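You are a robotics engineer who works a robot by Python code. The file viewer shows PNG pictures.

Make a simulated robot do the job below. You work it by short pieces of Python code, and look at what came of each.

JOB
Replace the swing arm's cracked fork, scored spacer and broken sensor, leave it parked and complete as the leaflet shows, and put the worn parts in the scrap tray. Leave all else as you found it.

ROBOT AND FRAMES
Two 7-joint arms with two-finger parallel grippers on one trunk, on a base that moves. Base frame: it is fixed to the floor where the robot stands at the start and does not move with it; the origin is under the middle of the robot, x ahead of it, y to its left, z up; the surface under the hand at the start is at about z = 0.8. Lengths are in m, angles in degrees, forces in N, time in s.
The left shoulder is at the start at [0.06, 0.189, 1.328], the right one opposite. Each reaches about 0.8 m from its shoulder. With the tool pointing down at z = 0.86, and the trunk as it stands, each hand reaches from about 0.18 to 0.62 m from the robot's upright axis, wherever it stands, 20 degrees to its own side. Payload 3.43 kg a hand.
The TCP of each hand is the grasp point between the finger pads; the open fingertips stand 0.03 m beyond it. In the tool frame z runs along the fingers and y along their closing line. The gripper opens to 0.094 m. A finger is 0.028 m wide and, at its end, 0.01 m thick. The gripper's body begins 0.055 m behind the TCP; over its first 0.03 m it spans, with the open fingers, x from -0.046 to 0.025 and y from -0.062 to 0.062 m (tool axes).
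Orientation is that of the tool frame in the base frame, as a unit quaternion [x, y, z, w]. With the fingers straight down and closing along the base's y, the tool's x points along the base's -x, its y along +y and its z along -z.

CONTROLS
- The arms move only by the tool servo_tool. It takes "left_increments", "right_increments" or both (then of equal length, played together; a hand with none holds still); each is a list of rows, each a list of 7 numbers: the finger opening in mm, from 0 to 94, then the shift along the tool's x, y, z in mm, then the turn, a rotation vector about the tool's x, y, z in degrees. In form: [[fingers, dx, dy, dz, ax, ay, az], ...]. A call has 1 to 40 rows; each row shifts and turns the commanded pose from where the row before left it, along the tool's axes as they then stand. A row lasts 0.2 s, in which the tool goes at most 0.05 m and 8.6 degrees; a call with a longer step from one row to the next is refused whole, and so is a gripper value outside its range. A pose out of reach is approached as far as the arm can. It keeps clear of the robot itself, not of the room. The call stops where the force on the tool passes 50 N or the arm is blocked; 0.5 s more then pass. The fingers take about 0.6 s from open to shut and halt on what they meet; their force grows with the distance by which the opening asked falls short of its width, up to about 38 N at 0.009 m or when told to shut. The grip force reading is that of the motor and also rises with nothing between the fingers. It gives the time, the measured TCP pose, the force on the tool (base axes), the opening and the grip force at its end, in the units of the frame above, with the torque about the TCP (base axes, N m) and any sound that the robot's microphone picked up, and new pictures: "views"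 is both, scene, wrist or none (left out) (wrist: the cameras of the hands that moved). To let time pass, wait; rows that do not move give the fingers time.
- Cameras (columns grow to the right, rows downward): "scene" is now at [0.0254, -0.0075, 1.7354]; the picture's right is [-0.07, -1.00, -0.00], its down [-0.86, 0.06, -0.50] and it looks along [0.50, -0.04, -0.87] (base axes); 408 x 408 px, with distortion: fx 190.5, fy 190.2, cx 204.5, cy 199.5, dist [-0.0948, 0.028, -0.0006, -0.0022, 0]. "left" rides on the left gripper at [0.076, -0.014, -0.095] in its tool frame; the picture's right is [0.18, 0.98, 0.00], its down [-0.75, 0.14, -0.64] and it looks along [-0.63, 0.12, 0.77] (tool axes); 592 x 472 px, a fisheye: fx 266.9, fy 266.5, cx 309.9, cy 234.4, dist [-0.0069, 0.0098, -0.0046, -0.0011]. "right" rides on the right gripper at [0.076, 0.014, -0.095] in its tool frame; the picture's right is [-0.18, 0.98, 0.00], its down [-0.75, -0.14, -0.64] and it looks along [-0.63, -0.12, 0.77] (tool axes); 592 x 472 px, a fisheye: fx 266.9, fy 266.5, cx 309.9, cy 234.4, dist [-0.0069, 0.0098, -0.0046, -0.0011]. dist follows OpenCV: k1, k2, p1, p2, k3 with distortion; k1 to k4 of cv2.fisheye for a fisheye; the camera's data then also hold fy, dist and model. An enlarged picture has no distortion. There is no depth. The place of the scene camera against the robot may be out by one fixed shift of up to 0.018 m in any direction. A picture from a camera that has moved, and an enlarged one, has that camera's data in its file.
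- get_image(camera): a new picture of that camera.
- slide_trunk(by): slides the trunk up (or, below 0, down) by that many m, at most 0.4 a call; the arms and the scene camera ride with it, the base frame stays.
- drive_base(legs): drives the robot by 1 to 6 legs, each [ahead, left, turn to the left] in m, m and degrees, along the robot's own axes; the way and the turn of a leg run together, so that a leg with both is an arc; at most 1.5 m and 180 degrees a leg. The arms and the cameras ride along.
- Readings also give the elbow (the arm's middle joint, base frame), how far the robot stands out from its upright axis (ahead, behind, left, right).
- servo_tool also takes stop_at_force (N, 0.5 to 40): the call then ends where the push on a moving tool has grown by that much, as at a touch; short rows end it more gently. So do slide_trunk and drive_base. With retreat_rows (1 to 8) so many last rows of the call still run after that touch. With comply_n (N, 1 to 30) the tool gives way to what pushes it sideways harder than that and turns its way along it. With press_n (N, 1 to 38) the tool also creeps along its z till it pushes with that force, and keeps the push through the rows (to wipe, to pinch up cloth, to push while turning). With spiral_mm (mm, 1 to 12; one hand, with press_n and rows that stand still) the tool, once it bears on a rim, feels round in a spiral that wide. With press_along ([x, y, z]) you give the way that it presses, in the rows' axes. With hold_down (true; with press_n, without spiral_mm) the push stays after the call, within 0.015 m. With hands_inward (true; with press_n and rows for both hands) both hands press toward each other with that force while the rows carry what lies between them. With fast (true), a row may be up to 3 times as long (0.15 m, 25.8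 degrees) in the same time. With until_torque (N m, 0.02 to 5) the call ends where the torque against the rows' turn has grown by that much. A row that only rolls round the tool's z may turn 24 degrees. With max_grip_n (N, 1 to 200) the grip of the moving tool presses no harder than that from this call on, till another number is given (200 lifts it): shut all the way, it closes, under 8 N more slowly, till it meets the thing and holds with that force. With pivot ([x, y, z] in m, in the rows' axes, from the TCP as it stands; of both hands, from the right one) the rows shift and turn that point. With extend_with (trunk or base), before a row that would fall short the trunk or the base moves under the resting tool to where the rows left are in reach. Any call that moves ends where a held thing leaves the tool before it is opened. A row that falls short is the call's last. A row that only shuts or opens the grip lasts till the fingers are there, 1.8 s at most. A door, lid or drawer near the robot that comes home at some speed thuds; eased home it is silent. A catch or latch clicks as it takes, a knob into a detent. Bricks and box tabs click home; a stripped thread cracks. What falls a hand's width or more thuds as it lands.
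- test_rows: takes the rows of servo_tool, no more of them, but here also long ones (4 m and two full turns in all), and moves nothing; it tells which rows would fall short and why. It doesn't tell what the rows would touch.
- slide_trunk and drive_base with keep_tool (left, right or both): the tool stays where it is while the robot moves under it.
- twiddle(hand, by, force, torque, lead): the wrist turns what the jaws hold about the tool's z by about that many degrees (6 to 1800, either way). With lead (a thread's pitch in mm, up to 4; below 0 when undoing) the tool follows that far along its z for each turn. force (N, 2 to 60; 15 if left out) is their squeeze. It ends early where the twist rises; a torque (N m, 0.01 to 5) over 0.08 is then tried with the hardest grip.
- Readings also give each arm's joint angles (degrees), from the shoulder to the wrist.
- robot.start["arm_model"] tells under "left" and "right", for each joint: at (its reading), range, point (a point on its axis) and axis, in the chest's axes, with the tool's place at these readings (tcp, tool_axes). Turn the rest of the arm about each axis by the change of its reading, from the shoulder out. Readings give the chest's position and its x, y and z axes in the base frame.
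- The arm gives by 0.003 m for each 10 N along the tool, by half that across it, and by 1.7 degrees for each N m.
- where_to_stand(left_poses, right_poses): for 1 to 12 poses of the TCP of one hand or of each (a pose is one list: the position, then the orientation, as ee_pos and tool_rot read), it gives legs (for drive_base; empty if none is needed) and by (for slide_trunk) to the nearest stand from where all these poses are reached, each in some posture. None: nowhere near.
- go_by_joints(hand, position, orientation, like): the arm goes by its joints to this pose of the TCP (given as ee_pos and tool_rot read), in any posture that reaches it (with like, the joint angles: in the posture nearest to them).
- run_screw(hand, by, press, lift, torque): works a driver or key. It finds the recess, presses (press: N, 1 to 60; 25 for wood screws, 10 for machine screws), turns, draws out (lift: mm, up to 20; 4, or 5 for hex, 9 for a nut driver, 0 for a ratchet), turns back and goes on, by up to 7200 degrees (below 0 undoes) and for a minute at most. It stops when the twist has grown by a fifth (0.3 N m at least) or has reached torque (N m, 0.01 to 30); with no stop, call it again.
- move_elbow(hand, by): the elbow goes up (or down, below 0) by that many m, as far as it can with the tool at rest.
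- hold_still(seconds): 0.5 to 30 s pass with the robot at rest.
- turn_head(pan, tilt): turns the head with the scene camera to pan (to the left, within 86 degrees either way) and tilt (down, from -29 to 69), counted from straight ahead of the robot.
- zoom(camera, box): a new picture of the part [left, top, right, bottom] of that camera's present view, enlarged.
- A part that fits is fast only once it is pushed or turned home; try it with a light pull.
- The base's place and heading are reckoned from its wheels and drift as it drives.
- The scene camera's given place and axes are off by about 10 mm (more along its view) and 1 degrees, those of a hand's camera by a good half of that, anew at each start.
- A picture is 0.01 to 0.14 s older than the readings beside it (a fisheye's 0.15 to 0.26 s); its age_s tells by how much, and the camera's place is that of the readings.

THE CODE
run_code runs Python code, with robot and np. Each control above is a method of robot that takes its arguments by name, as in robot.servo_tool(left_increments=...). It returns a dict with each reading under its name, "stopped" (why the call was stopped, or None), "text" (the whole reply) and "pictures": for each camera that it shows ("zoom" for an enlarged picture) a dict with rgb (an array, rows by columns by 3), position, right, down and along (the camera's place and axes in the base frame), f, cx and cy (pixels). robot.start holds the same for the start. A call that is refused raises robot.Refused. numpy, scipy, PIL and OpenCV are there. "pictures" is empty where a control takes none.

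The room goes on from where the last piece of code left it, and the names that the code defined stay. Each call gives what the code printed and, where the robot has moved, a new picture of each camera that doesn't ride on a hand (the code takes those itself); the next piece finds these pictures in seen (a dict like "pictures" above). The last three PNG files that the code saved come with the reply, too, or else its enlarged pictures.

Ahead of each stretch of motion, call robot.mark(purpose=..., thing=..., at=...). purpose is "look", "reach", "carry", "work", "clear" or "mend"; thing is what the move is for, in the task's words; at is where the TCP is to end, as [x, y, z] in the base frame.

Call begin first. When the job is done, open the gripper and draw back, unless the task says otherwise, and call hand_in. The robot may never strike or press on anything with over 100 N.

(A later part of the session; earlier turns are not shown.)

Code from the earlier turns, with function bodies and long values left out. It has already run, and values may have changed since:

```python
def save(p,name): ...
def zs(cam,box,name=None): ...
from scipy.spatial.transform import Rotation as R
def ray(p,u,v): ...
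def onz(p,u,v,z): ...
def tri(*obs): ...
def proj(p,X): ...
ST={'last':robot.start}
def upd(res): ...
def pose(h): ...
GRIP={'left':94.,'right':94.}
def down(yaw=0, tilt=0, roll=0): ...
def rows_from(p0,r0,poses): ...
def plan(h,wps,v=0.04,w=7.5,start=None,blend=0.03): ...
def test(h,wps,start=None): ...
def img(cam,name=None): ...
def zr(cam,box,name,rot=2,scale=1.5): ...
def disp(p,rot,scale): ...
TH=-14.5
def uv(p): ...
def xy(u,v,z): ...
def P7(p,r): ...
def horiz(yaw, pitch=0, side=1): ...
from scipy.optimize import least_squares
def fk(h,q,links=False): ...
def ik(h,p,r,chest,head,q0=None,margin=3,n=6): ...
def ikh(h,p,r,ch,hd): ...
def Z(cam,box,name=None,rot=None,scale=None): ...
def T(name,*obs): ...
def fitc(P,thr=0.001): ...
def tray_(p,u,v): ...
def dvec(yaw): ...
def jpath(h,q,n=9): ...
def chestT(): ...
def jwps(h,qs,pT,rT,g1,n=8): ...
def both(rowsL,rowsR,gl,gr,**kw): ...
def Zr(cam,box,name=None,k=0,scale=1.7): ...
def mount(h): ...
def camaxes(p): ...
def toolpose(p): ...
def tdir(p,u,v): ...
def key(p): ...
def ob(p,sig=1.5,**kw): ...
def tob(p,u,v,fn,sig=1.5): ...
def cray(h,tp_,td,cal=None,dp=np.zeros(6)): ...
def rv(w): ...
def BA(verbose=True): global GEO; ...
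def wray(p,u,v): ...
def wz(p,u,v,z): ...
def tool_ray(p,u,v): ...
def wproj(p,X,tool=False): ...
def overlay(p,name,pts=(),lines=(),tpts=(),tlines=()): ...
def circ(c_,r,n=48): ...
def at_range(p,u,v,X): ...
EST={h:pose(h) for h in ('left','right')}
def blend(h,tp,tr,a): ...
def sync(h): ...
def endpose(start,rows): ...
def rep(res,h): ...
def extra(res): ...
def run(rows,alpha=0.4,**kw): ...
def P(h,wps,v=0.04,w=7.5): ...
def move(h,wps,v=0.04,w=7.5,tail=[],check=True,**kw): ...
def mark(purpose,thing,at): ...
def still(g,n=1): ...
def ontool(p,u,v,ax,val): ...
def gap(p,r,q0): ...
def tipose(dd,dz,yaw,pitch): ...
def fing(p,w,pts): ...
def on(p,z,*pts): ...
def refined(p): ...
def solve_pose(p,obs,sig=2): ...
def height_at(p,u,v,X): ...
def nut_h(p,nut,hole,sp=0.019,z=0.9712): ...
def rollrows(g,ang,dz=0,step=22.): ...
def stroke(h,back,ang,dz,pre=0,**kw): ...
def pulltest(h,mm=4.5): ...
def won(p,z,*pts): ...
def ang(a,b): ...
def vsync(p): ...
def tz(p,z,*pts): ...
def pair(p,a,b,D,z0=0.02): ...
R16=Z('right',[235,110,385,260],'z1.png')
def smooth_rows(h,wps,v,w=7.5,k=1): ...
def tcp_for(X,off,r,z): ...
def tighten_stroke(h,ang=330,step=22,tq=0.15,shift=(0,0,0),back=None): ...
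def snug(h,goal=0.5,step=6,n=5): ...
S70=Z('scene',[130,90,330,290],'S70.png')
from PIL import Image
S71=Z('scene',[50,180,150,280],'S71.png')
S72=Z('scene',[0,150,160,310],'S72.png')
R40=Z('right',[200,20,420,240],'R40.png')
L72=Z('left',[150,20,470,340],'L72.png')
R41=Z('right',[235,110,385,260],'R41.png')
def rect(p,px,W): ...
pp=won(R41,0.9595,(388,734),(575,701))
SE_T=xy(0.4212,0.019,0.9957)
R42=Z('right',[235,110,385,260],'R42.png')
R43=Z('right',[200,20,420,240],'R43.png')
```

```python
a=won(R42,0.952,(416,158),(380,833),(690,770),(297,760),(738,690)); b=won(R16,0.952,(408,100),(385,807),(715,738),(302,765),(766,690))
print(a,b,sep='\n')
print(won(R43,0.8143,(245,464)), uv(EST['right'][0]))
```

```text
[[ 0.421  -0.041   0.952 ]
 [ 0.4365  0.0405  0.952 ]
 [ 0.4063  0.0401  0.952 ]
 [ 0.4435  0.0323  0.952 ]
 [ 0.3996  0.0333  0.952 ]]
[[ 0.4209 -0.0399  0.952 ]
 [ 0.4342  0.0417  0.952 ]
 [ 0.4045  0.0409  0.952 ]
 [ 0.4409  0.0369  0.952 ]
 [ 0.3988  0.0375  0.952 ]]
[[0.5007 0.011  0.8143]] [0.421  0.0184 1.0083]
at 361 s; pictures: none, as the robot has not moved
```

```python
mark('work','new sensor',SE_T)
d=EST['right'][1].inv().apply(xy(0.0004,0.0008,0))*1000
rows=[[0,d[0],d[1],2,0,0,0]]+[[0,0,0,2,0,0,0]]*6+still(0,1)
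res=run({'right':rows},stop_at_force=8)
```

```text
right uv [0.4215 0.0198 0.9965] eul [-90.   0.   0.] F [-0.4, 0.3, -1.2] T [-0.1, -0.13, 0.01] w 0.049 gf 38.1 q [-19, 14, 42, 120, 0, 3, 108] stop: stopped in row 8 (right hand): the force on the tool changed by as much as was asked; the commanded pose now lies on the row's line, as far along as the tool got t 363.4
   off target mm [0.  0.5 2.2] deg [-0.06 -0.01 -0.09]
   > heard: snap
   > stopped in row 8 (right hand): the force on the tool changed by as much as was asked; the commanded pose now lies on the row's line, as far along as the tool got
at 363 s; pictures: scene
```

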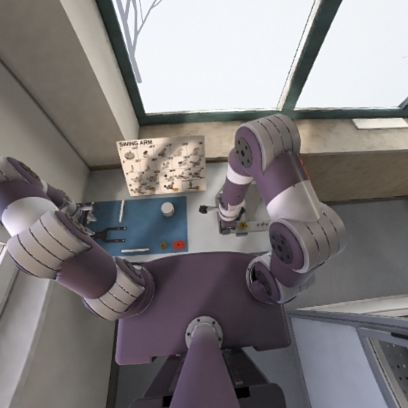

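```python
res=run({'right':[[0,0,0,1.5,0,0,0]]*2+still(0,2)})
res=run({'right':[[0,0,0,-1.7,0,0,0]]*3+still(0,2)})
R44=Z('right',[235,110,385,260],'R44.png')
```

```text
right uv [0.4215 0.0198 0.9964] eul [-90.   0.   0.] F [-0.2, -0.5, 8.1] T [-0.05, -0.02, -0.02] w 0.049 gf 38.0 q [-19, 14, 42, 120, 0, 3, 109] stop: None t 364.2
   off target mm [0.  0.  2.9] deg [0. 0. 0.]
right uv [0.4216 0.0198 0.9966] eul [-90.   -0.1  -0.1] F [-3.3, -0.5, -7.9] T [-0.04, -0.09, -0.04] w 0.049 gf 38.7 q [-19, 14, 42, 120, 0, 4, 108] stop: None t 365.3
   off target mm [ 0.1  0.  -3.2] deg [-0.09  0.07  0.  ]
at 365 s; pictures: scene, R44.png
```

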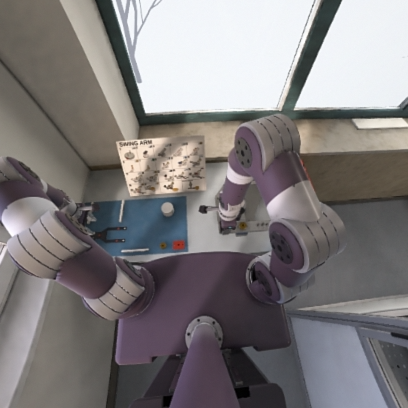

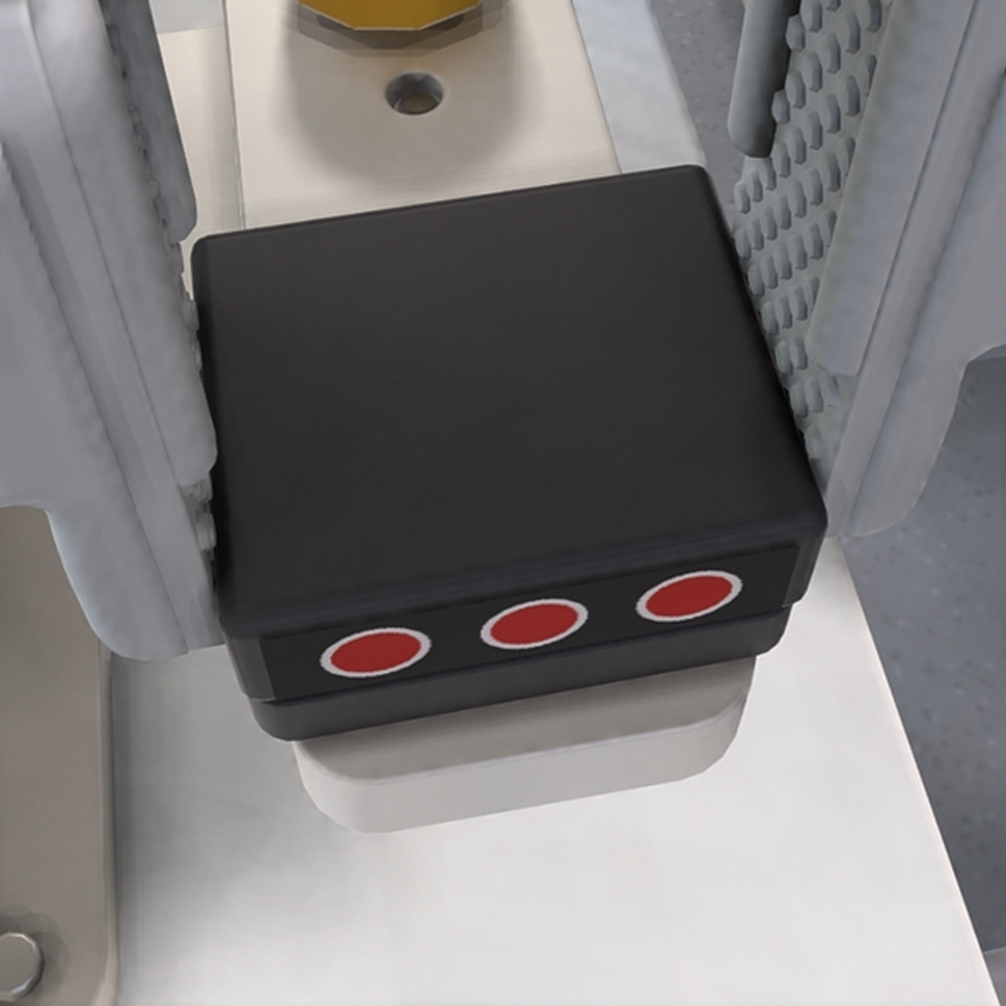

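```python
L73=Z('left',[250,170,350,270],'L73.png')
L74=Z('left',[360,230,580,450],'L74.png')
p=img('left'); Image.fromarray(p['rgb'][::-1,::-1]).resize((1184,944),Image.BICUBIC).save('L74f.png')
```

```text
at 365 s; pictures: L73.png, L74.png, L74f.png
```

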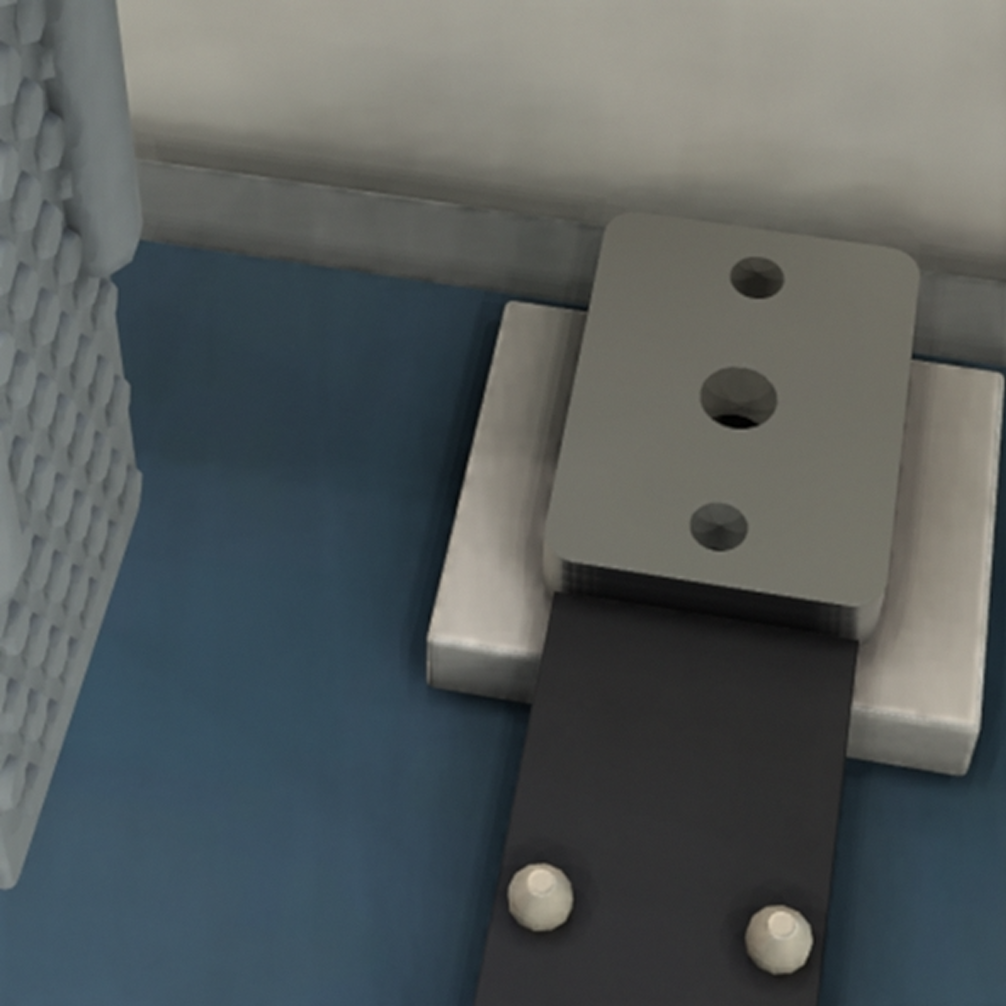

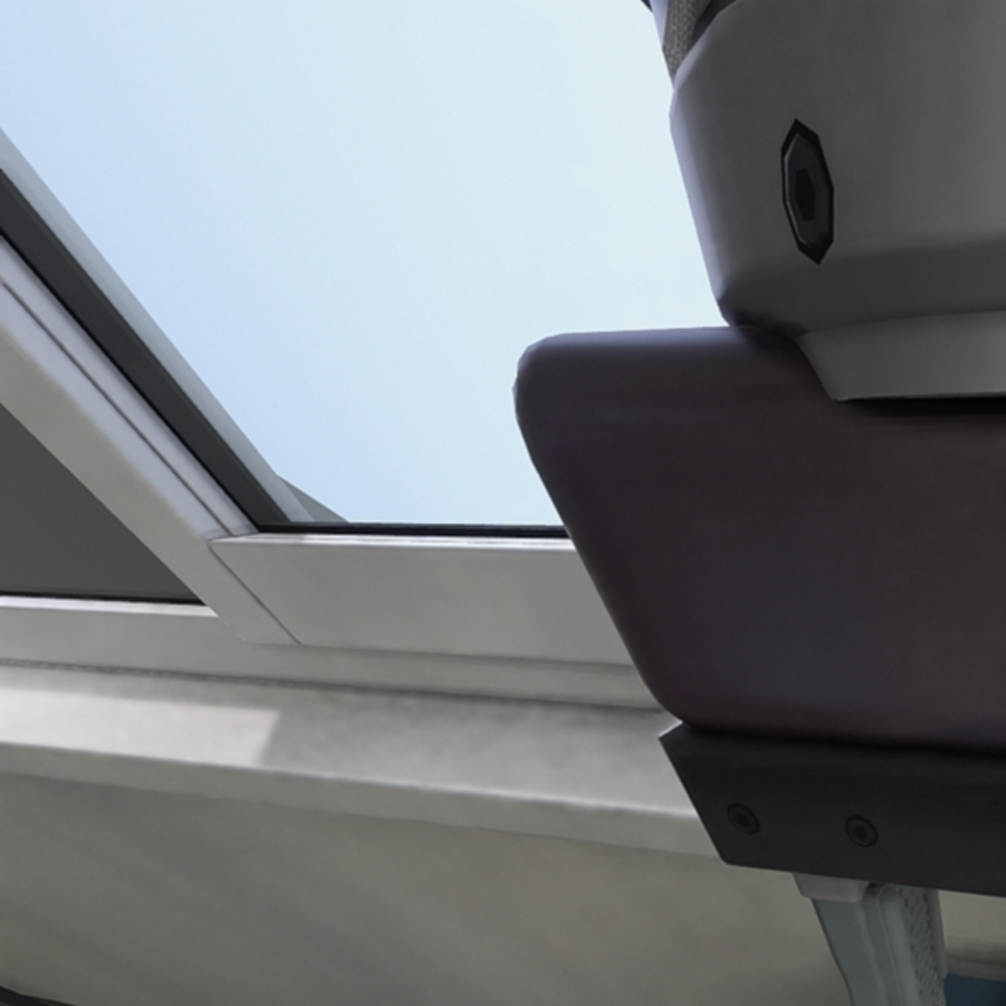

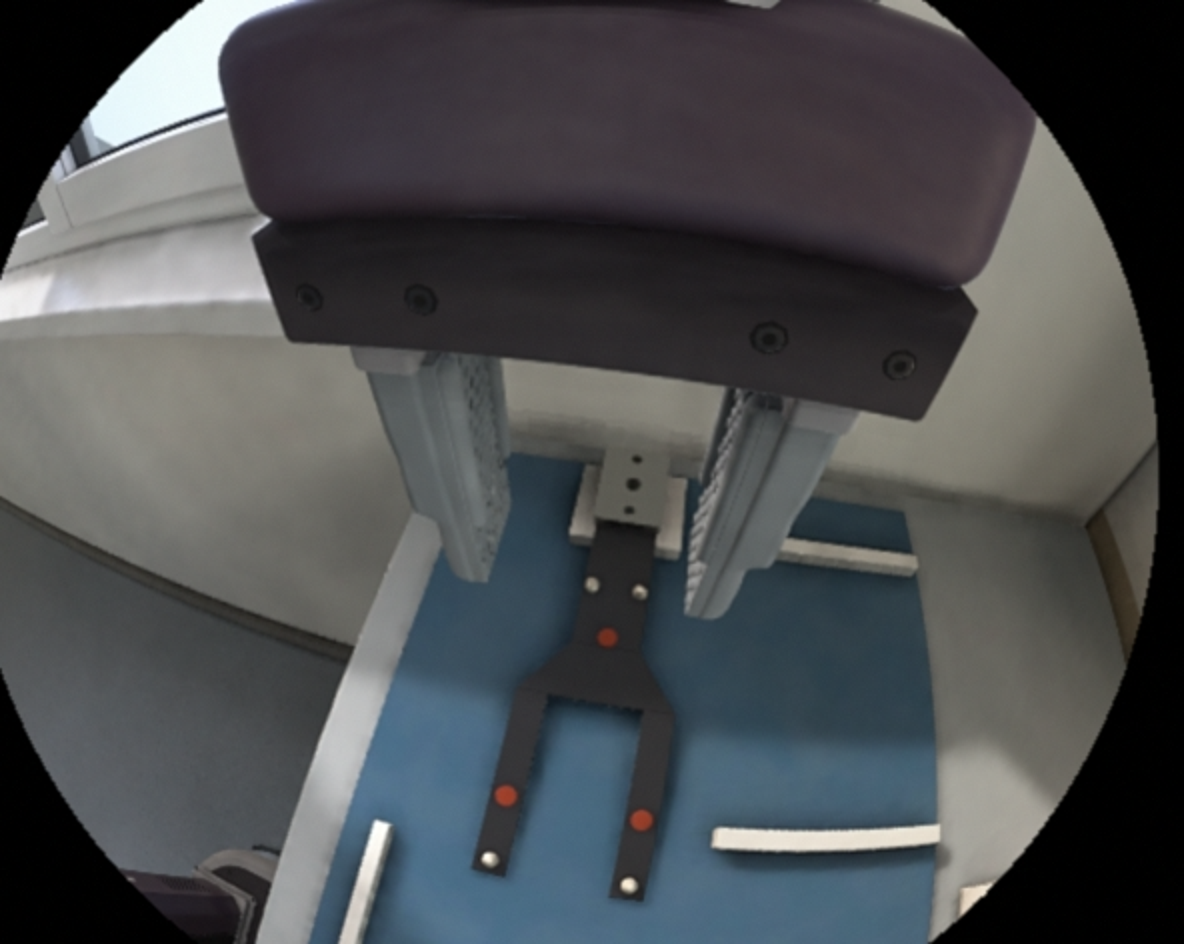

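```python
def line_vz(obs):
    A=[];b=[]
    for p,px in obs:
        X1=won(p,0.90,px)[0]; X2=won(p,0.95,px)[0]; d=(X2-X1)[1:]; n=np.array([-d[1],d[0]]); n/=np.linalg.norm(n); A.append(n); b.append(n@X1[1:])
    s=np.linalg.lstsq(np.array(A),np.array(b),rcond=None)[0]; return s,np.array(A)@s-b
print('top',line_vz([(L74,(0,742)),(L74,(690,812)),(S72,(430,455)),(S72,(255,1015))]))
print('bottom',line_vz([(L74,(0,770)),(L74,(715,855)),(S72,(455,462)),(S72,(295,1015))]))
print('table edge',won(L73,0.801,(140,160),(600,222)),'mat',won(L73,0.803,(145,241)))
ob(L73,nfA=(757,277),nfC=(738,397),nfB=(719,526),nfP1=(540,880),nfP2=(781,923))
ob(S71,nfA=(275,555),nfC=(315,553),nfB=(355,551),nfP1=(451,575),nfP2=(462,524))
BA(verbose=('nf',))
print(pair(L73,(757,277),(719,526),0.0385,0.14)); print(pair(L72,(411,768),(587,817),0.0638,0.14)); print(pair(L73,(540,880),(781,923),0.0261,0.14))
print(uv(refined(L73)[0]))
```

```text
top (array([0.7183, 0.9354]), array([-0.0009,  0.0008, -0.    ,  0.    ]))
bottom (array([0.7149, 0.9114]), array([ 0.0003, -0.0003,  0.0013, -0.0013]))
table edge [[0.3886 0.7591 0.801 ]
 [0.4561 0.7596 0.801 ]] mat [[0.3941 0.742  0.803 ]]
left [ 2.   6.4 -4.3] [-0.35 -0.2  -0.45] +- [0.4 0.2 0.5] [0.06 0.09 0.09]
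right [-3.1 -1.4 -5.5] [-0.1   0.01 -0.14] +- [0.4 0.3 0.5] [0.08 0.09 0.08]
scene [ -3.7 -12.9 -37.4] [-0.9   0.5   0.22] +- [2.5 3.1 1.6] [0.2  0.15 0.1 ]
geo [ 13.8  29.4  24.5  21.6 -65.    1.1]
res 0.41 tool res [1.5 0.3 1.4 2.4 1.4 0.8 0.7 0.2 0.3 0.4 0.3 0.3 0.7 0.2 0.4 0.9 0.4 0.4]
outliers []
nfA [0.4792 0.7311 0.8254] [1.1 3.6 4.1]
nfB [0.4791 0.6931 0.823 ] [1.  3.3 4.6]
nfC [0.4791 0.712  0.8244] [1.1 3.4 4.4]
nfP1 [0.4655 0.6472 0.815 ] [0.7 2.3 4.3]
nfP2 [0.492  0.6464 0.8164] [1.1 2.7 5.2]
(array([-118.8172,   -8.415 ,  137.9894]), np.float64(0.3608277662541891))
(array([ 91.8438,  -6.9345, 159.5205]), np.float64(-89.59720090863972))
(array([-59.2356,  -7.8064, 152.2399]), np.float64(-89.57173200774376))
[0.4717 0.5856 0.9718]
at 365 s; pictures: none, as the robot has not moved
```

```python
L75=Z('left',[255,50,365,160],'L75.png')
L76=Z('left',[250,130,350,230],'L76.png')
S73=Z('scene',[65,200,135,270],'S73.png')
```

```text
at 365 s; pictures: L75.png, L76.png, S73.png
```

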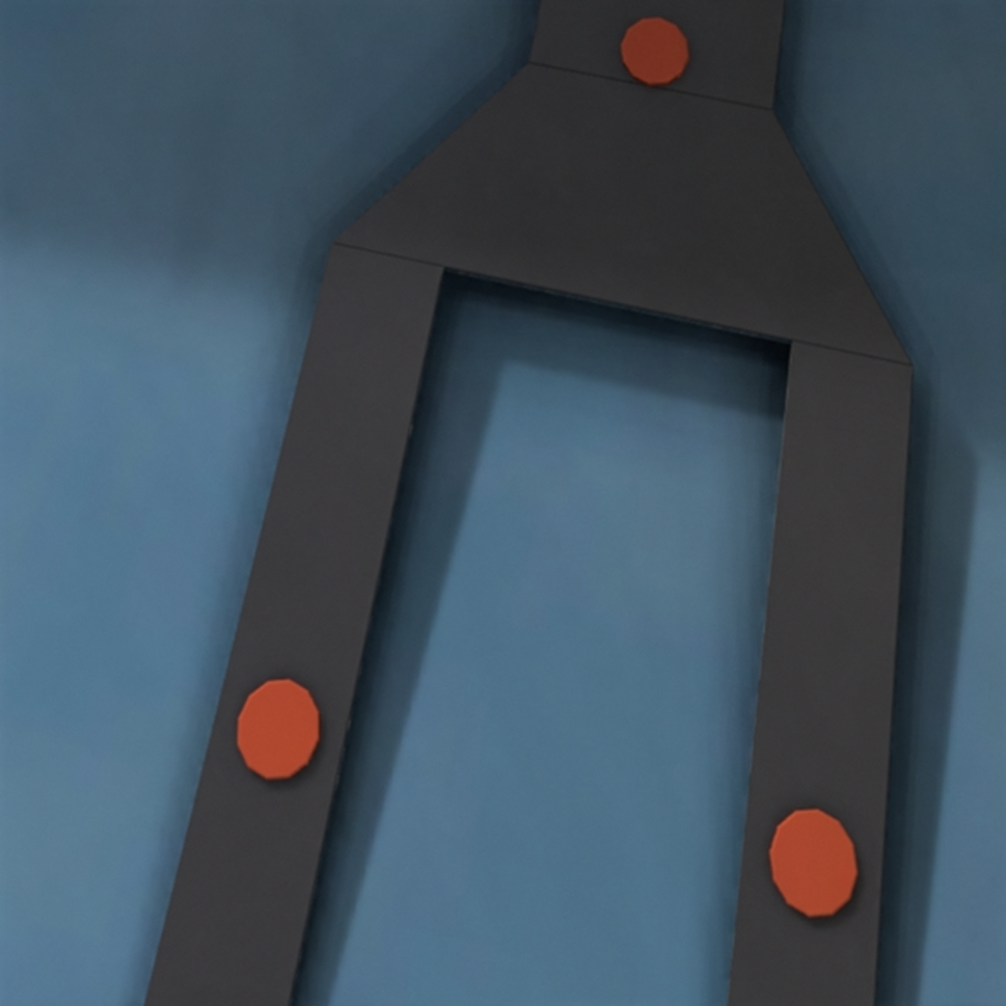

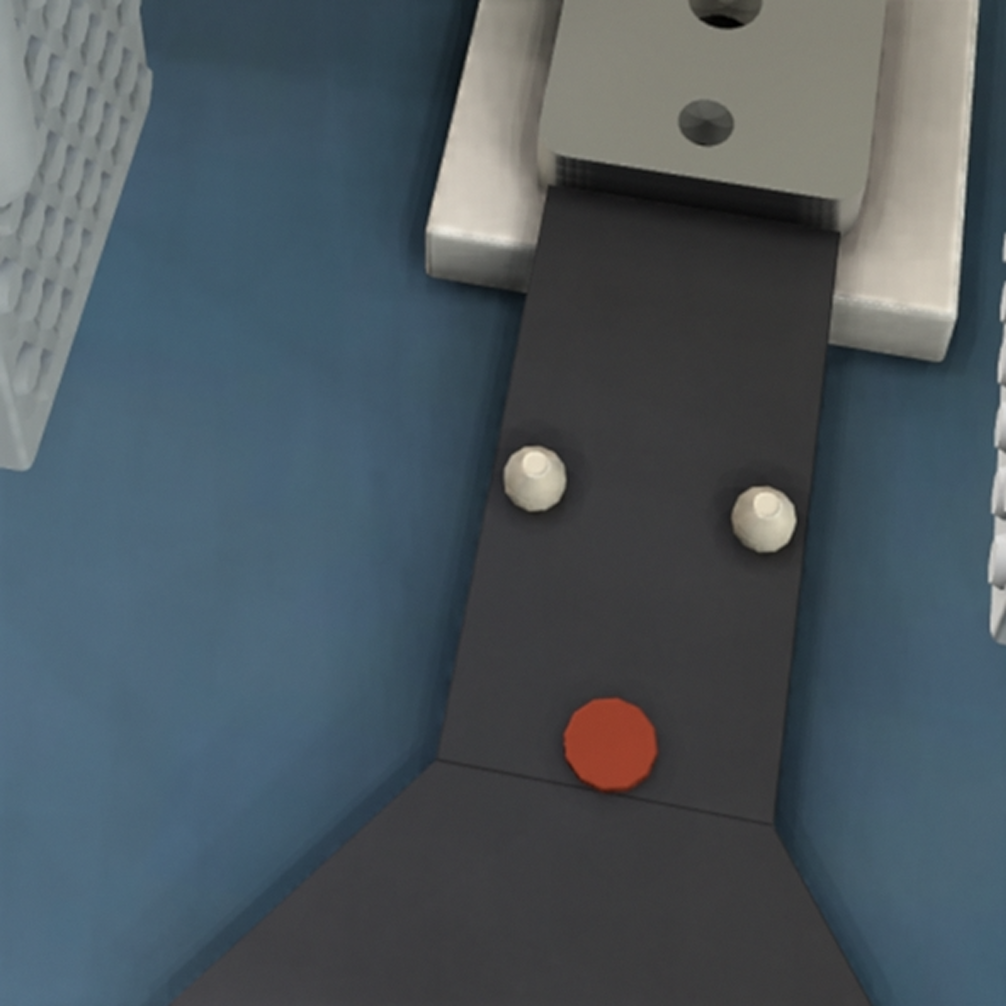

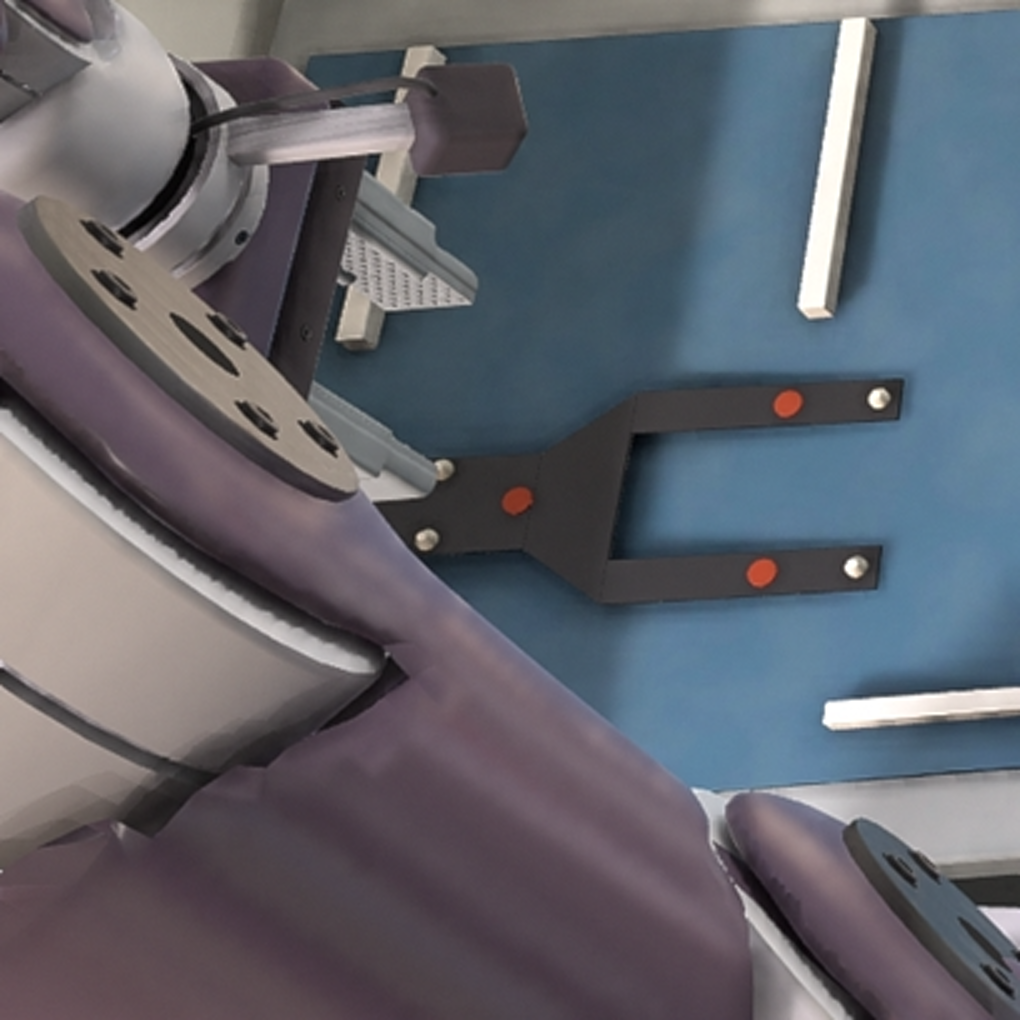

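```python
FP=dict(hp=(0.0192,0.0004),hr=(0.0108,0.0007),gx=(0.0665,0.0004),gy=(0.0131,0.0002),gz=(0.0088,0.0007),px=(0.095,0.0004),pz=(0.005,0.0005),t=(0.004,0.0004),
        n0=(0.027,0.002),n1=(0.10,0.003),nw=(0.018,0.002),yx=(0.128,0.004),yo=(0.04,0.002),yi=(0.024,0.002),tx=(0.185,0.0005),ty=(0.032,0.0002),ex=(0.226,0.003))
def fmodel(s):
    m={'A':(-s['hp'],0,s['hr']),'C':(0,0,s['hr']),'B':(s['hp'],0,s['hr']),'pad':(s['px'],0,s['pz'])}
    for n,g in (('N',-1),('F',1)):
        m['g'+n]=(s['gx'],g*s['gy'],s['gz']); m['n0'+n]=(s['n0'],g*s['nw'],s['t']); m['n1'+n]=(s['n1'],g*s['nw'],s['t'])
        m['yo'+n]=(s['yx'],g*s['yo'],s['t']); m['yi'+n]=(s['yx'],g*s['yi'],s['t']); m['tp'+n]=(s['tx'],g*s['ty'],s['pz'])
        m['eo'+n]=(s['ex'],g*s['yo'],s['t']); m['ei'+n]=(s['ex'],g*s['yi'],s['t'])
    return m
def ffit(obs,x0,tool=False,FPp=None):
    FPp=FPp or FP; ks=list(FPp)
    def un(x): return x[:3],R.from_euler('ZYX',x[3:6],degrees=True),dict(zip(ks,x[6:]))
    def f(x):
        o,r,s=un(x); m=fmodel(s); e=[]
        for p,n,px,sg in obs:
            X=o+r.apply(m[n]); e+=list((wproj(p,X,True) if tool else wproj(p,xy(*X)))-np.array(px))if sg==1 else list(((wproj(p,X,True) if tool else wproj(p,xy(*X)))-np.array(px))/sg)
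        return np.r_[e,[(s[k]-FPp[k][0])/FPp[k][1] for k in ks]]
    s=least_squares(f,np.r_[x0,[FPp[k][0] for k in ks]],x_scale=np.r_[[.001]*3,[.3]*3,[.001]*len(ks)])
    sd=np.sqrt(np.diag(np.linalg.inv(s.jac.T@s.jac)))
    print('pose',s.x[:6].round(4),'+-',sd[:6].round(4),'rms',np.sqrt(np.mean(s.fun**2)).round(2)); o,r,sh=un(s.x)
    return o,r,sh,dict(zip(ks,sd[6:]))
FO=[(L73,'A',(757,277),2),(L73,'C',(738,397),2),(L73,'B',(719,526),2),(L76,'gN',(535,461),2),(L76,'gF',(766,503),2),(L76,'pad',(611,744),2),
    (L76,'n0N',(548,187),2),(L76,'n0F',(839,232),2),(L76,'n1N',(438,760),2),(L76,'n1F',(774,824),2),
    (L75,'yoN',(332,242),2),(L75,'yoF',(912,365),2),(L75,'yiN',(444,268),2),(L75,'yiF',(790,341),2),(L75,'tpN',(278,729),2),(L75,'tpF',(813,862),2),
    (L72,'eoN',(387,793),1.5),(L72,'eiN',(430,805),1.5),(L72,'eiF',(562,843),1.5),(L72,'eoF',(607,856),1.5)]
o,r,sh,shd=ffit(FO,[0.479,0.71,0.815,-90,3,0]); print({k:round(v*1000,1) for k,v in sh.items()})
for X in [(0,0,0),(0.04,0,0),(0.06,0,0),(0.08,0,0),(0.226,0,0)]: print(X,(o+r.apply(X)).round(4))
print('block',won(L76,0.803,(428,273),(944,360)),[won(L76,z,(428,228),(956,313)).round(4).tolist() for z in (0.811,0.813,0.815)])
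```

```text
pose [  0.4791   0.711    0.8154 -90.1256   3.2926   0.0502] +- [0.0001 0.0005 0.0009 0.0596 0.5277 0.5857] rms 0.38
{'hp': np.float64(19.0), 'hr': np.float64(10.8), 'gx': np.float64(66.4), 'gy': np.float64(13.0), 'gz': np.float64(8.9), 'px': np.float64(95.1), 'pz': np.float64(5.0), 't': np.float64(4.0), 'n0': np.float64(27.4), 'n1': np.float64(99.9), 'nw': np.float64(17.9), 'yx': np.float64(130.0), 'yo': np.float64(39.8), 'yi': np.float64(23.8), 'tx': np.float64(185.1), 'ty': np.float64(32.0), 'ex': np.float64(225.7)}
(0, 0, 0) [0.4791 0.711  0.8154]
(0.04, 0, 0) [0.479  0.6711 0.8131]
(0.06, 0, 0) [0.4789 0.6511 0.812 ]
(0.08, 0, 0) [0.4789 0.6312 0.8108]
(0.226, 0, 0) [0.4786 0.4854 0.8024]
block [[0.4471 0.6776 0.803 ]
 [0.5122 0.6774 0.803 ]] [[[0.4469, 0.6791, 0.811], [0.5123, 0.6793, 0.811]], [[0.4471, 0.6778, 0.813], [0.512, 0.6779, 0.813]], [[0.4474, 0.6765, 0.815], [0.5118, 0.6766, 0.815]]]
at 365 s; pictures: none, as the robot has not moved
```

```python
FSH=sh; FK_O=(o,r)
ch=np.array(ST['last']['chest position']); print(ch)
for z in (0.976,1.01,1.04):
    for cz in (1.25,1.275,1.30,1.33):
        q,e=ik('left',xy(0.421,-0.2055,z),down(TH+90,-3.1),np.r_[ch[:2],cz],-14.5,q0=[-64,62,9,62,0,47,154],n=2,margin=1)
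        print(z,cz,q.round(),round(e,1))
print(robot.where_to_stand(left_poses=[list(xy(0.421,-0.2055,z))+list(down(TH+90,-3.1).as_quat()) for z in (0.976,1.03)])['text'])
S74=Z('scene',[225,195,285,255],'S74.png')
```

```text
[0.161  0.093  1.2565]
0.976 1.25 [-66.  81. -12.  54.   2.  54. 155.] 0.4
0.976 1.275 [-66.  80.  -0.  44.   2.  54. 155.] 0.0
0.976 1.3 [-66.  84.  -1.  41.   2.  53. 155.] 0.0
0.976 1.33 [-66.  92.  -5.  37.   2.  54. 155.] 0.0
1.01 1.25 [-66.  76. -12.  59.   2.  54. 155.] 3.3
1.01 1.275 [-66.  80. -12.  55.   2.  54. 155.] 1.1
1.01 1.3 [-66.  79.  -3.  47.   2.  54. 155.] 0.0
1.01 1.33 [-66.  82.   3.  39.   2.  54. 155.] 0.0
1.04 1.25 [-66.  71. -12.  62.   2.  54. 155.] 6.8
1.04 1.275 [-66.  75. -12.  59.   2.  54. 155.] 3.8
1.04 1.3 [-66.  79. -12.  56.   2.  54. 155.] 1.5
1.04 1.33 [-66.  79.  -3.  47.   2.  54. 155.] 0.0
legs: [[0.075, -0.075, 0.0]]
by: 0.0
at 365 s; pictures: scene, S74.png
```

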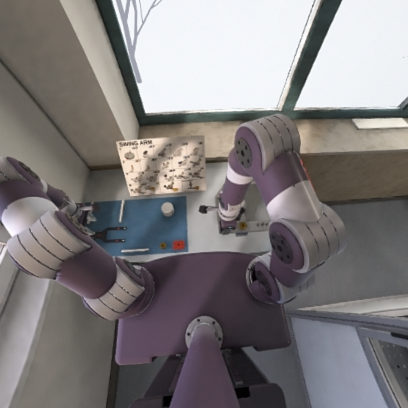

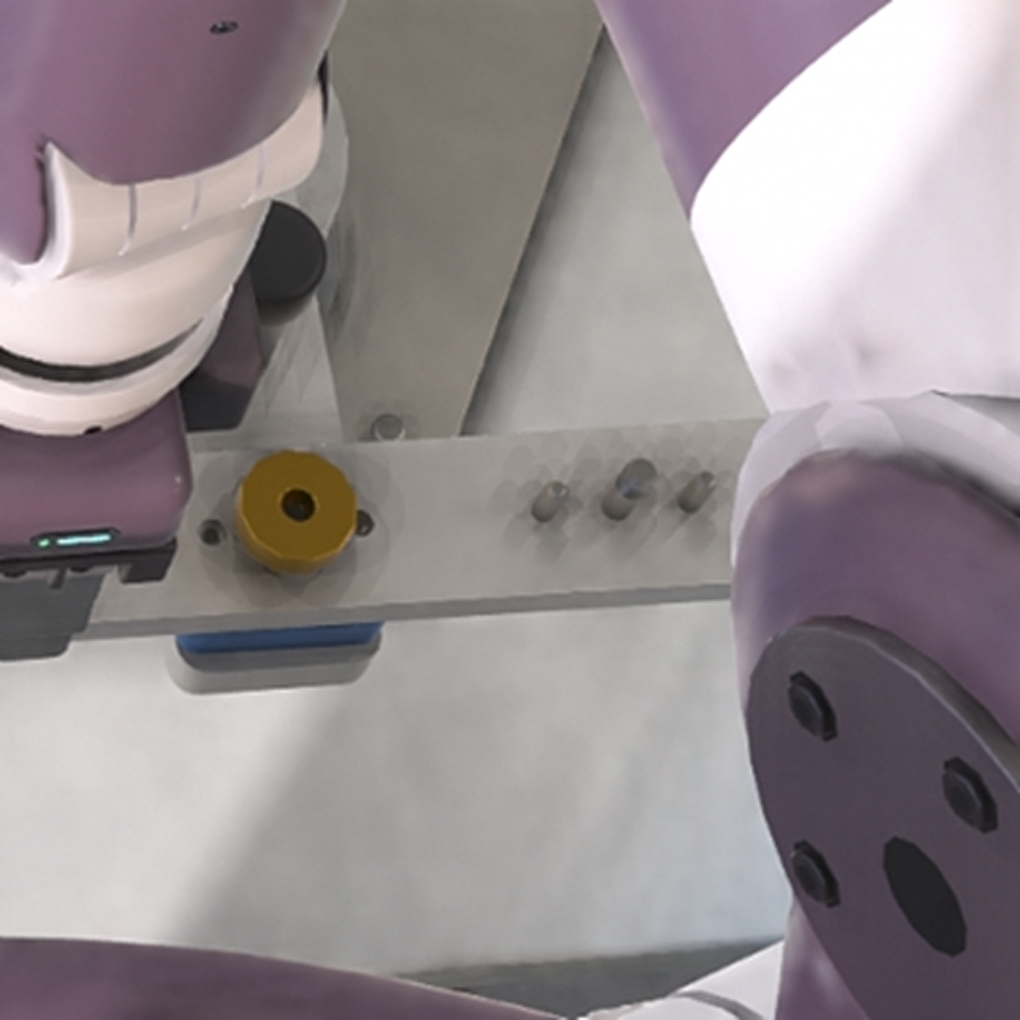

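```python
for z in (0.976,1.01,1.04):
    for cz in (1.25,1.275):
        q,e=ik('left',xy(0.421,-0.214,z),down(TH+90,-10.1),np.r_[ch[:2],cz],-14.5,q0=[-64,62,9,62,0,47,154],n=2,margin=1)
        print(z,cz,q.round(),round(e,1))
print(robot.where_to_stand(left_poses=[list(xy(0.421,-0.214,z))+list(down(TH+90,-10.1).as_quat()) for z in (0.976,1.03)])['text'])
rg=down(TH+89.9,-7); print('tool z',uv(rg.apply([0,0,1])))
nk=o+r.apply([0.074,0,0.002]); tcp=xy(*nk)-rg.apply([0,0,0.0237]); print(uv(tcp))
for L in (0.055,0.085,0.1,0.12): print(L,uv(tcp+rg.apply([-0.046,0,-L])).round(3))
for x in (-0.014,0.014): print(uv(tcp+rg.apply([x,0,0.031])).round(4))
q,e=ik('left',tcp,rg,ch,-14.5,q0=ST['last']['left_joint angles'],n=2); print(q.round(),e)
pts=fk('left',q,True)[2]; print([uv(ch+R.from_euler('z',-14.5,degrees=True).apply(x)).round(3).tolist() for x in pts])
print(won(S70,0.952,(708,680),(440,690)), won(S74,0.978,(638,473)))
```

```text
0.976 1.25 [-65.  71.   0.  57.   7.  41. 151.] 3.1
0.976 1.275 [-65.  70.  11.  49.   8.  40. 149.] 5.5
1.01 1.25 [-65.  66.   5.  54.   6.  47. 151.] 0.0
1.01 1.275 [-65.  69.   4.  53.   6.  45. 151.] 0.0
1.04 1.25 [-65.  56.  24.  39.   5.  53. 152.] 0.0
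1.04 1.275 [-65.  66.   3.  55.   6.  47. 152.] 0.0
legs: [[0.075, -0.075, 0.0]]
by: 0.0
tool z [-0.0002 -0.1219 -0.9925]
[0.4789 0.6399 0.8367]
0.055 [0.479 0.692 0.886]
0.085 [0.479 0.696 0.915]
0.1 [0.479 0.698 0.93 ]
0.12 [0.479 0.7   0.95 ]
[0.4789 0.65   0.8042]
[0.4789 0.6223 0.8076]
[50. 68. 25. 62.  9. 31. 32.] 3.3878904846170176e-08
[[0.191, 0.32, 1.157], [0.191, 0.32, 1.257], [0.285, 0.434, 1.315], [0.385, 0.554, 1.271], [0.429, 0.606, 1.207], [0.479, 0.665, 1.04], [0.479, 0.656, 0.971]]
[[ 0.4192 -0.1935  0.952 ]
 [ 0.4283  0.0414  0.952 ]] [[ 0.4198 -0.1414  0.978 ]]
at 365 s; pictures: scene
```

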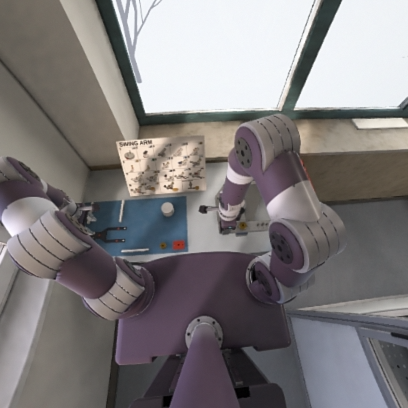

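```python
FK_G=(tcp,rg); rp=down(TH+89.9,-10.1)
def testpath(h,poses,start=None):
    st=start or pose(h); rows=rows_from(st[0],st[1],[(p,r_,40) for p,r_ in poses]); return robot.test_rows(**{h+'_increments':rows})['text']
print(testpath('left',[(tcp,rg),(xy(0.47,0.56,0.92),rp),(xy(0.44,0.3,1.04),rp),(xy(0.421,-0.1,1.04),rp),(xy(0.421,-0.214,1.035),rp),(xy(0.421,-0.214,1.0),rp),(xy(0.421,-0.214,0.974),rp)]))
print(testpath('left',[(tcp,rg),(xy(0.47,0.56,0.92),rp),(xy(0.44,0.3,1.04),rp),(xy(0.421,-0.1,1.04),rp),(xy(0.421,-0.225,1.035),rp),(xy(0.421,-0.225,1.0),rp),(xy(0.421,-0.225,0.97),rp)]))
```

```text
left hand would fall short: row 4, 5, 6, 7 (row 4: the arm would meet the other arm; short by 0.237 m and 0.0 degrees; another posture of the arm reaches the last pose; with extend_with the robot looks for a place from which the rows are in reach)
left hand would fall short: row 4, 5, 6, 7 (row 4: the arm would meet the other arm; short by 0.237 m and 0.0 degrees; another posture of the arm reaches the last pose; with extend_with the robot looks for a place from which the rows are in reach)
at 365 s; pictures: scene
```

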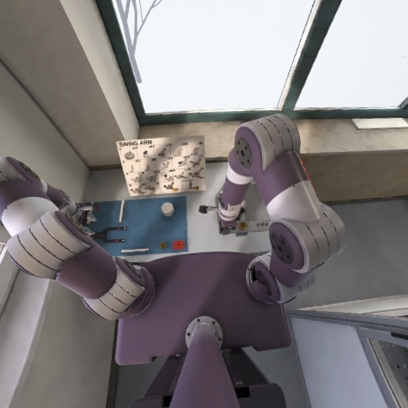

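```python
sync('right'); sync('left'); EST['left']=(refined(L73)[0],EST['left'][1])
GRIP['right']=62
RPK=xy(0.49,-0.52,1.12)
rrows=still(62,2)+smooth_rows('right',[(xy(0.4216,0.019,1.06),down(TH-90),62,0.025),(xy(0.44,-0.12,1.11),down(TH-88),50),(RPK,down(TH-75),16)],0.045)
FK_PRE=xy(0.479,0.628,0.878)
lrows=smooth_rows('left',[(FK_PRE,rg,54)],0.012)
print(len(rrows),len(lrows))
t=robot.test_rows(left_increments=(lrows+still(54,40))[:len(rrows)],right_increments=rrows)['text']; print(t)
assert t.startswith('every')
mark('reach','new fork',FK_PRE)
res=run({'left':lrows,'right':rrows})
print(uv(np.array(res['left_elbow'])),uv(np.array(res['right_elbow'])))
L77=Z('left',[200,60,420,280],'L77.png')
L78=Z('left',[250,130,370,250],'L78.png')
print(testpath('left',[(tcp,rg),(xy(0.47,0.56,0.92),rp),(xy(0.44,0.3,1.04),rp),(xy(0.421,-0.1,1.04),rp),(xy(0.421,-0.214,1.035),rp),(xy(0.421,-0.214,1.0),rp),(xy(0.421,-0.214,0.974),rp)]))
```

```text
20 12
right hand would fall short: row 18, 19 (row 18: joint 3, 6 at its end (1 is at the shoulder); short by 0.026 m and 1.0 degrees; the last pose is in reach with the trunk moved by 0.1 m; with extend_with the robot looks for a place from which the rows are in reach)
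Traceback (most recent call last):
  File "code135", line 10, in <module>
    assert t.startswith('every')
           ~~~~~~~~~~~~^^^^^^^^^
AssertionError
at 365 s; pictures: scene
```

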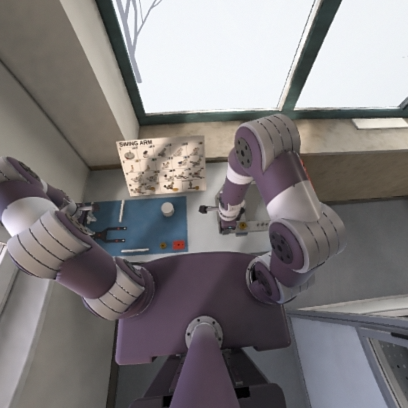

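```python
RPK=xy(0.49,-0.53,1.11)
rrows=still(62,2)+smooth_rows('right',[(xy(0.4216,0.019,1.06),down(TH-90),62,0.025),(xy(0.44,-0.12,1.10),down(TH-88),50),(RPK,down(TH-70,20),16)],0.045)
t=robot.test_rows(left_increments=(lrows+still(54,40))[:len(rrows)],right_increments=rrows)['text']; print(t)
assert t.startswith('every')
mark('reach','new fork',FK_PRE)
res=run({'left':lrows,'right':rrows})
print(uv(np.array(res['left_elbow'])),uv(np.array(res['right_elbow'])))
L77=Z('left',[200,60,420,280],'L77.png')
L78=Z('left',[250,130,370,250],'L78.png')
print(testpath('left',[(tcp,rg),(xy(0.47,0.56,0.92),rp),(xy(0.44,0.3,1.04),rp),(xy(0.421,-0.1,1.04),rp),(xy(0.421,-0.214,1.035),rp),(xy(0.421,-0.214,1.0),rp),(xy(0.421,-0.214,0.974),rp)]))
```

```text
every row is in reach
left uv [0.4776 0.627  0.879 ] eul [89.9  7.   0.1] F [0.1, 0.1, 0.5] T [0.0, -0.02, 0.02] w 0.0528 gf 0.0 q [49, 57, 31, 66, 9, 31, 32] stop: None t 371.3
   off target mm [-1.4 -1.   1. ] deg [-0.04  0.08 -0.06]
right uv [ 0.4899 -0.5286  1.1108] eul [-70.1 -19.6  -0. ] F [-0.5, 0.5, 0.2] T [-0.01, 0.02, 0.01] w 0.0158 gf 0.0 q [56, 40, 14, 73, -8, 34, 20] stop: None t 371.3
   off target mm [-0.1  1.4  0.8] deg [ 0.32  0.15 -0.08]
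[0.3813 0.5415 1.313 ] [ 0.333  -0.2689  1.4429]
every row is in reach
at 371 s; pictures: scene, L77.png, L78.png
```

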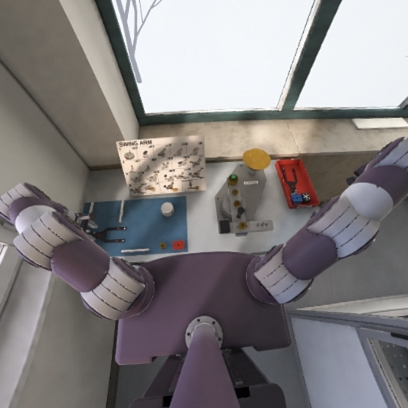

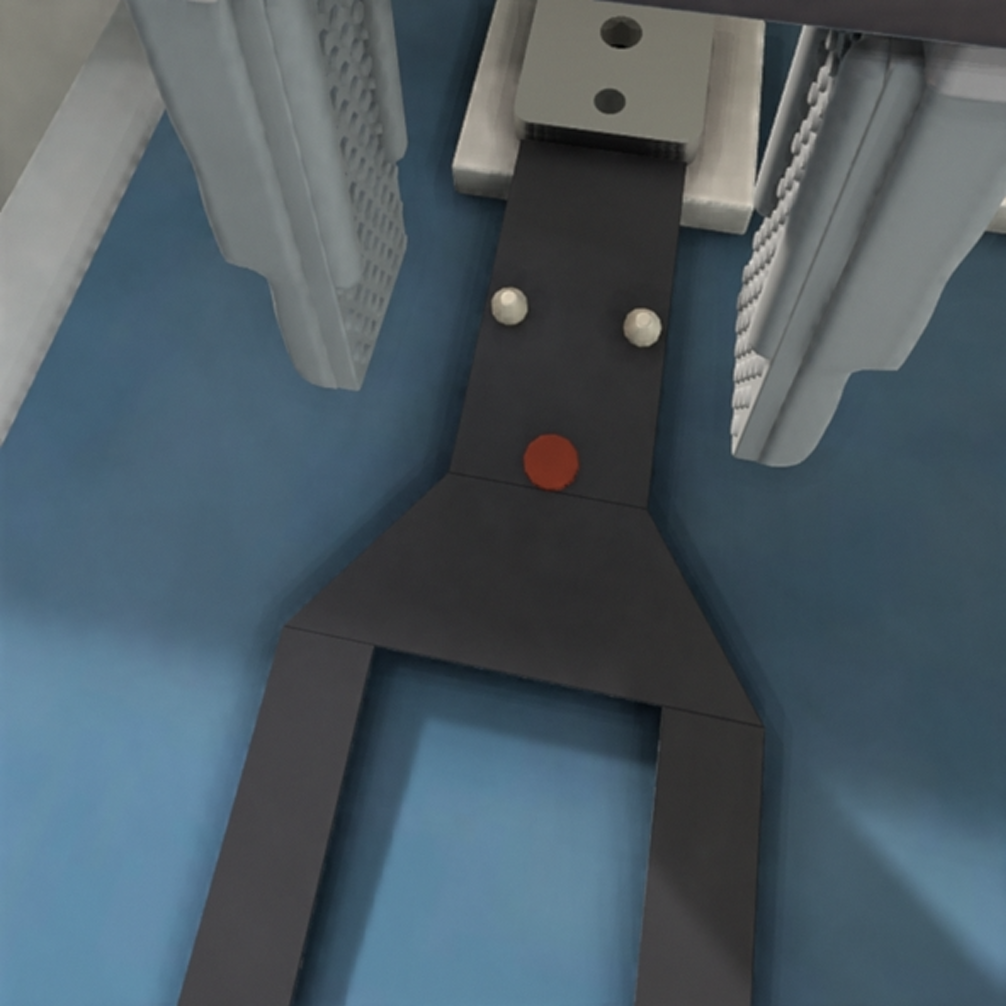

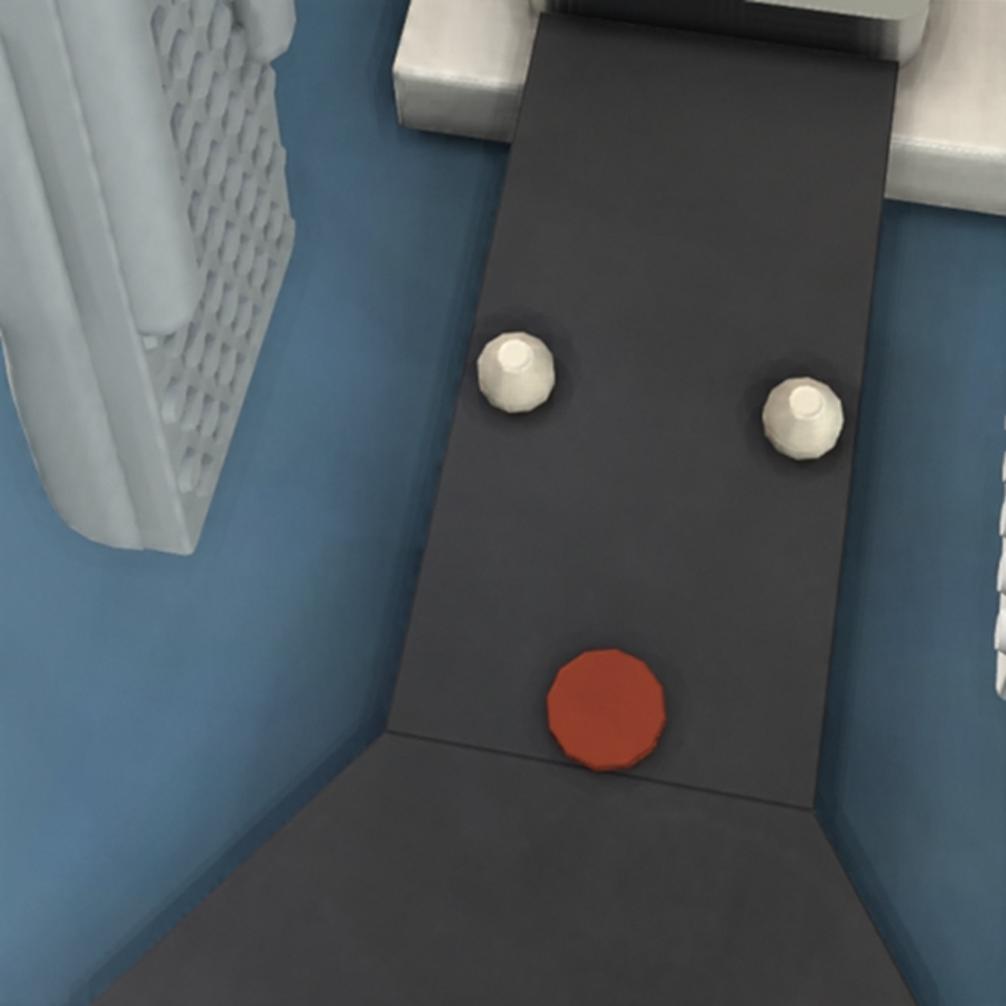

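```python
FO2=[(L77,'C',(621,32),1.5),(L77,'B',(609,101),1.5),(L78,'gN',(514,353),2),(L78,'gF',(806,401),2),(L78,'pad',(606,709),2),
    (L78,'n0N',(540,13),2),(L78,'n0F',(897,62),2),(L78,'n1N',(387,731),2),(L78,'n1F',(814,809),2),
    (L77,'yoN',(284,627),1.5),(L77,'yoF',(765,726),1.5),(L77,'yiN',(374,645),1.5),(L77,'yiF',(661,706),1.5)]
o2,r2,sh2,_=ffit(FO2,[0.479,0.71,0.815,-90,3,0],FPp={k:(FSH[k],0.0002) for k in FP})
o3,r3,sh3,_=ffit(FO+FO2,[0.479,0.71,0.815,-90,3,0]); print({k:float(round(v*1000,1)) for k,v in sh3.items()})
print((o2+r2.apply([0.074,0,0.002])).round(4),(o3+r3.apply([0.074,0,0.002])).round(4),uv(toolpose(L77)[0]),uv(EST['left'][0]))
S75=Z('scene',[212,180,282,250],'S75.png')
```

```text
pose [  0.4795   0.7113   0.8156 -90.0778   3.25     0.1385] +- [0.0002 0.0002 0.0005 0.0945 0.3898 0.6198] rms 0.31
pose [  0.4793   0.7118   0.8144 -90.1544   3.627    0.3806] +- [0.0001 0.0003 0.0008 0.0496 0.4253 0.4188] rms 0.78
{'hp': 18.9, 'hr': 11.1, 'gx': 66.2, 'gy': 13.1, 'gz': 8.9, 'px': 95.0, 'pz': 5.0, 't': 3.9, 'n0': 26.9, 'n1': 99.8, 'nw': 18.0, 'yx': 130.3, 'yo': 40.2, 'yi': 24.0, 'tx': 185.6, 'ty': 32.1, 'ex': 226.7}
[0.4793 0.6373 0.8134] [0.4791 0.6378 0.8118] [0.4784 0.6273 0.8791] [0.4785 0.6276 0.8784]
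at 371 s; pictures: S75.png
```

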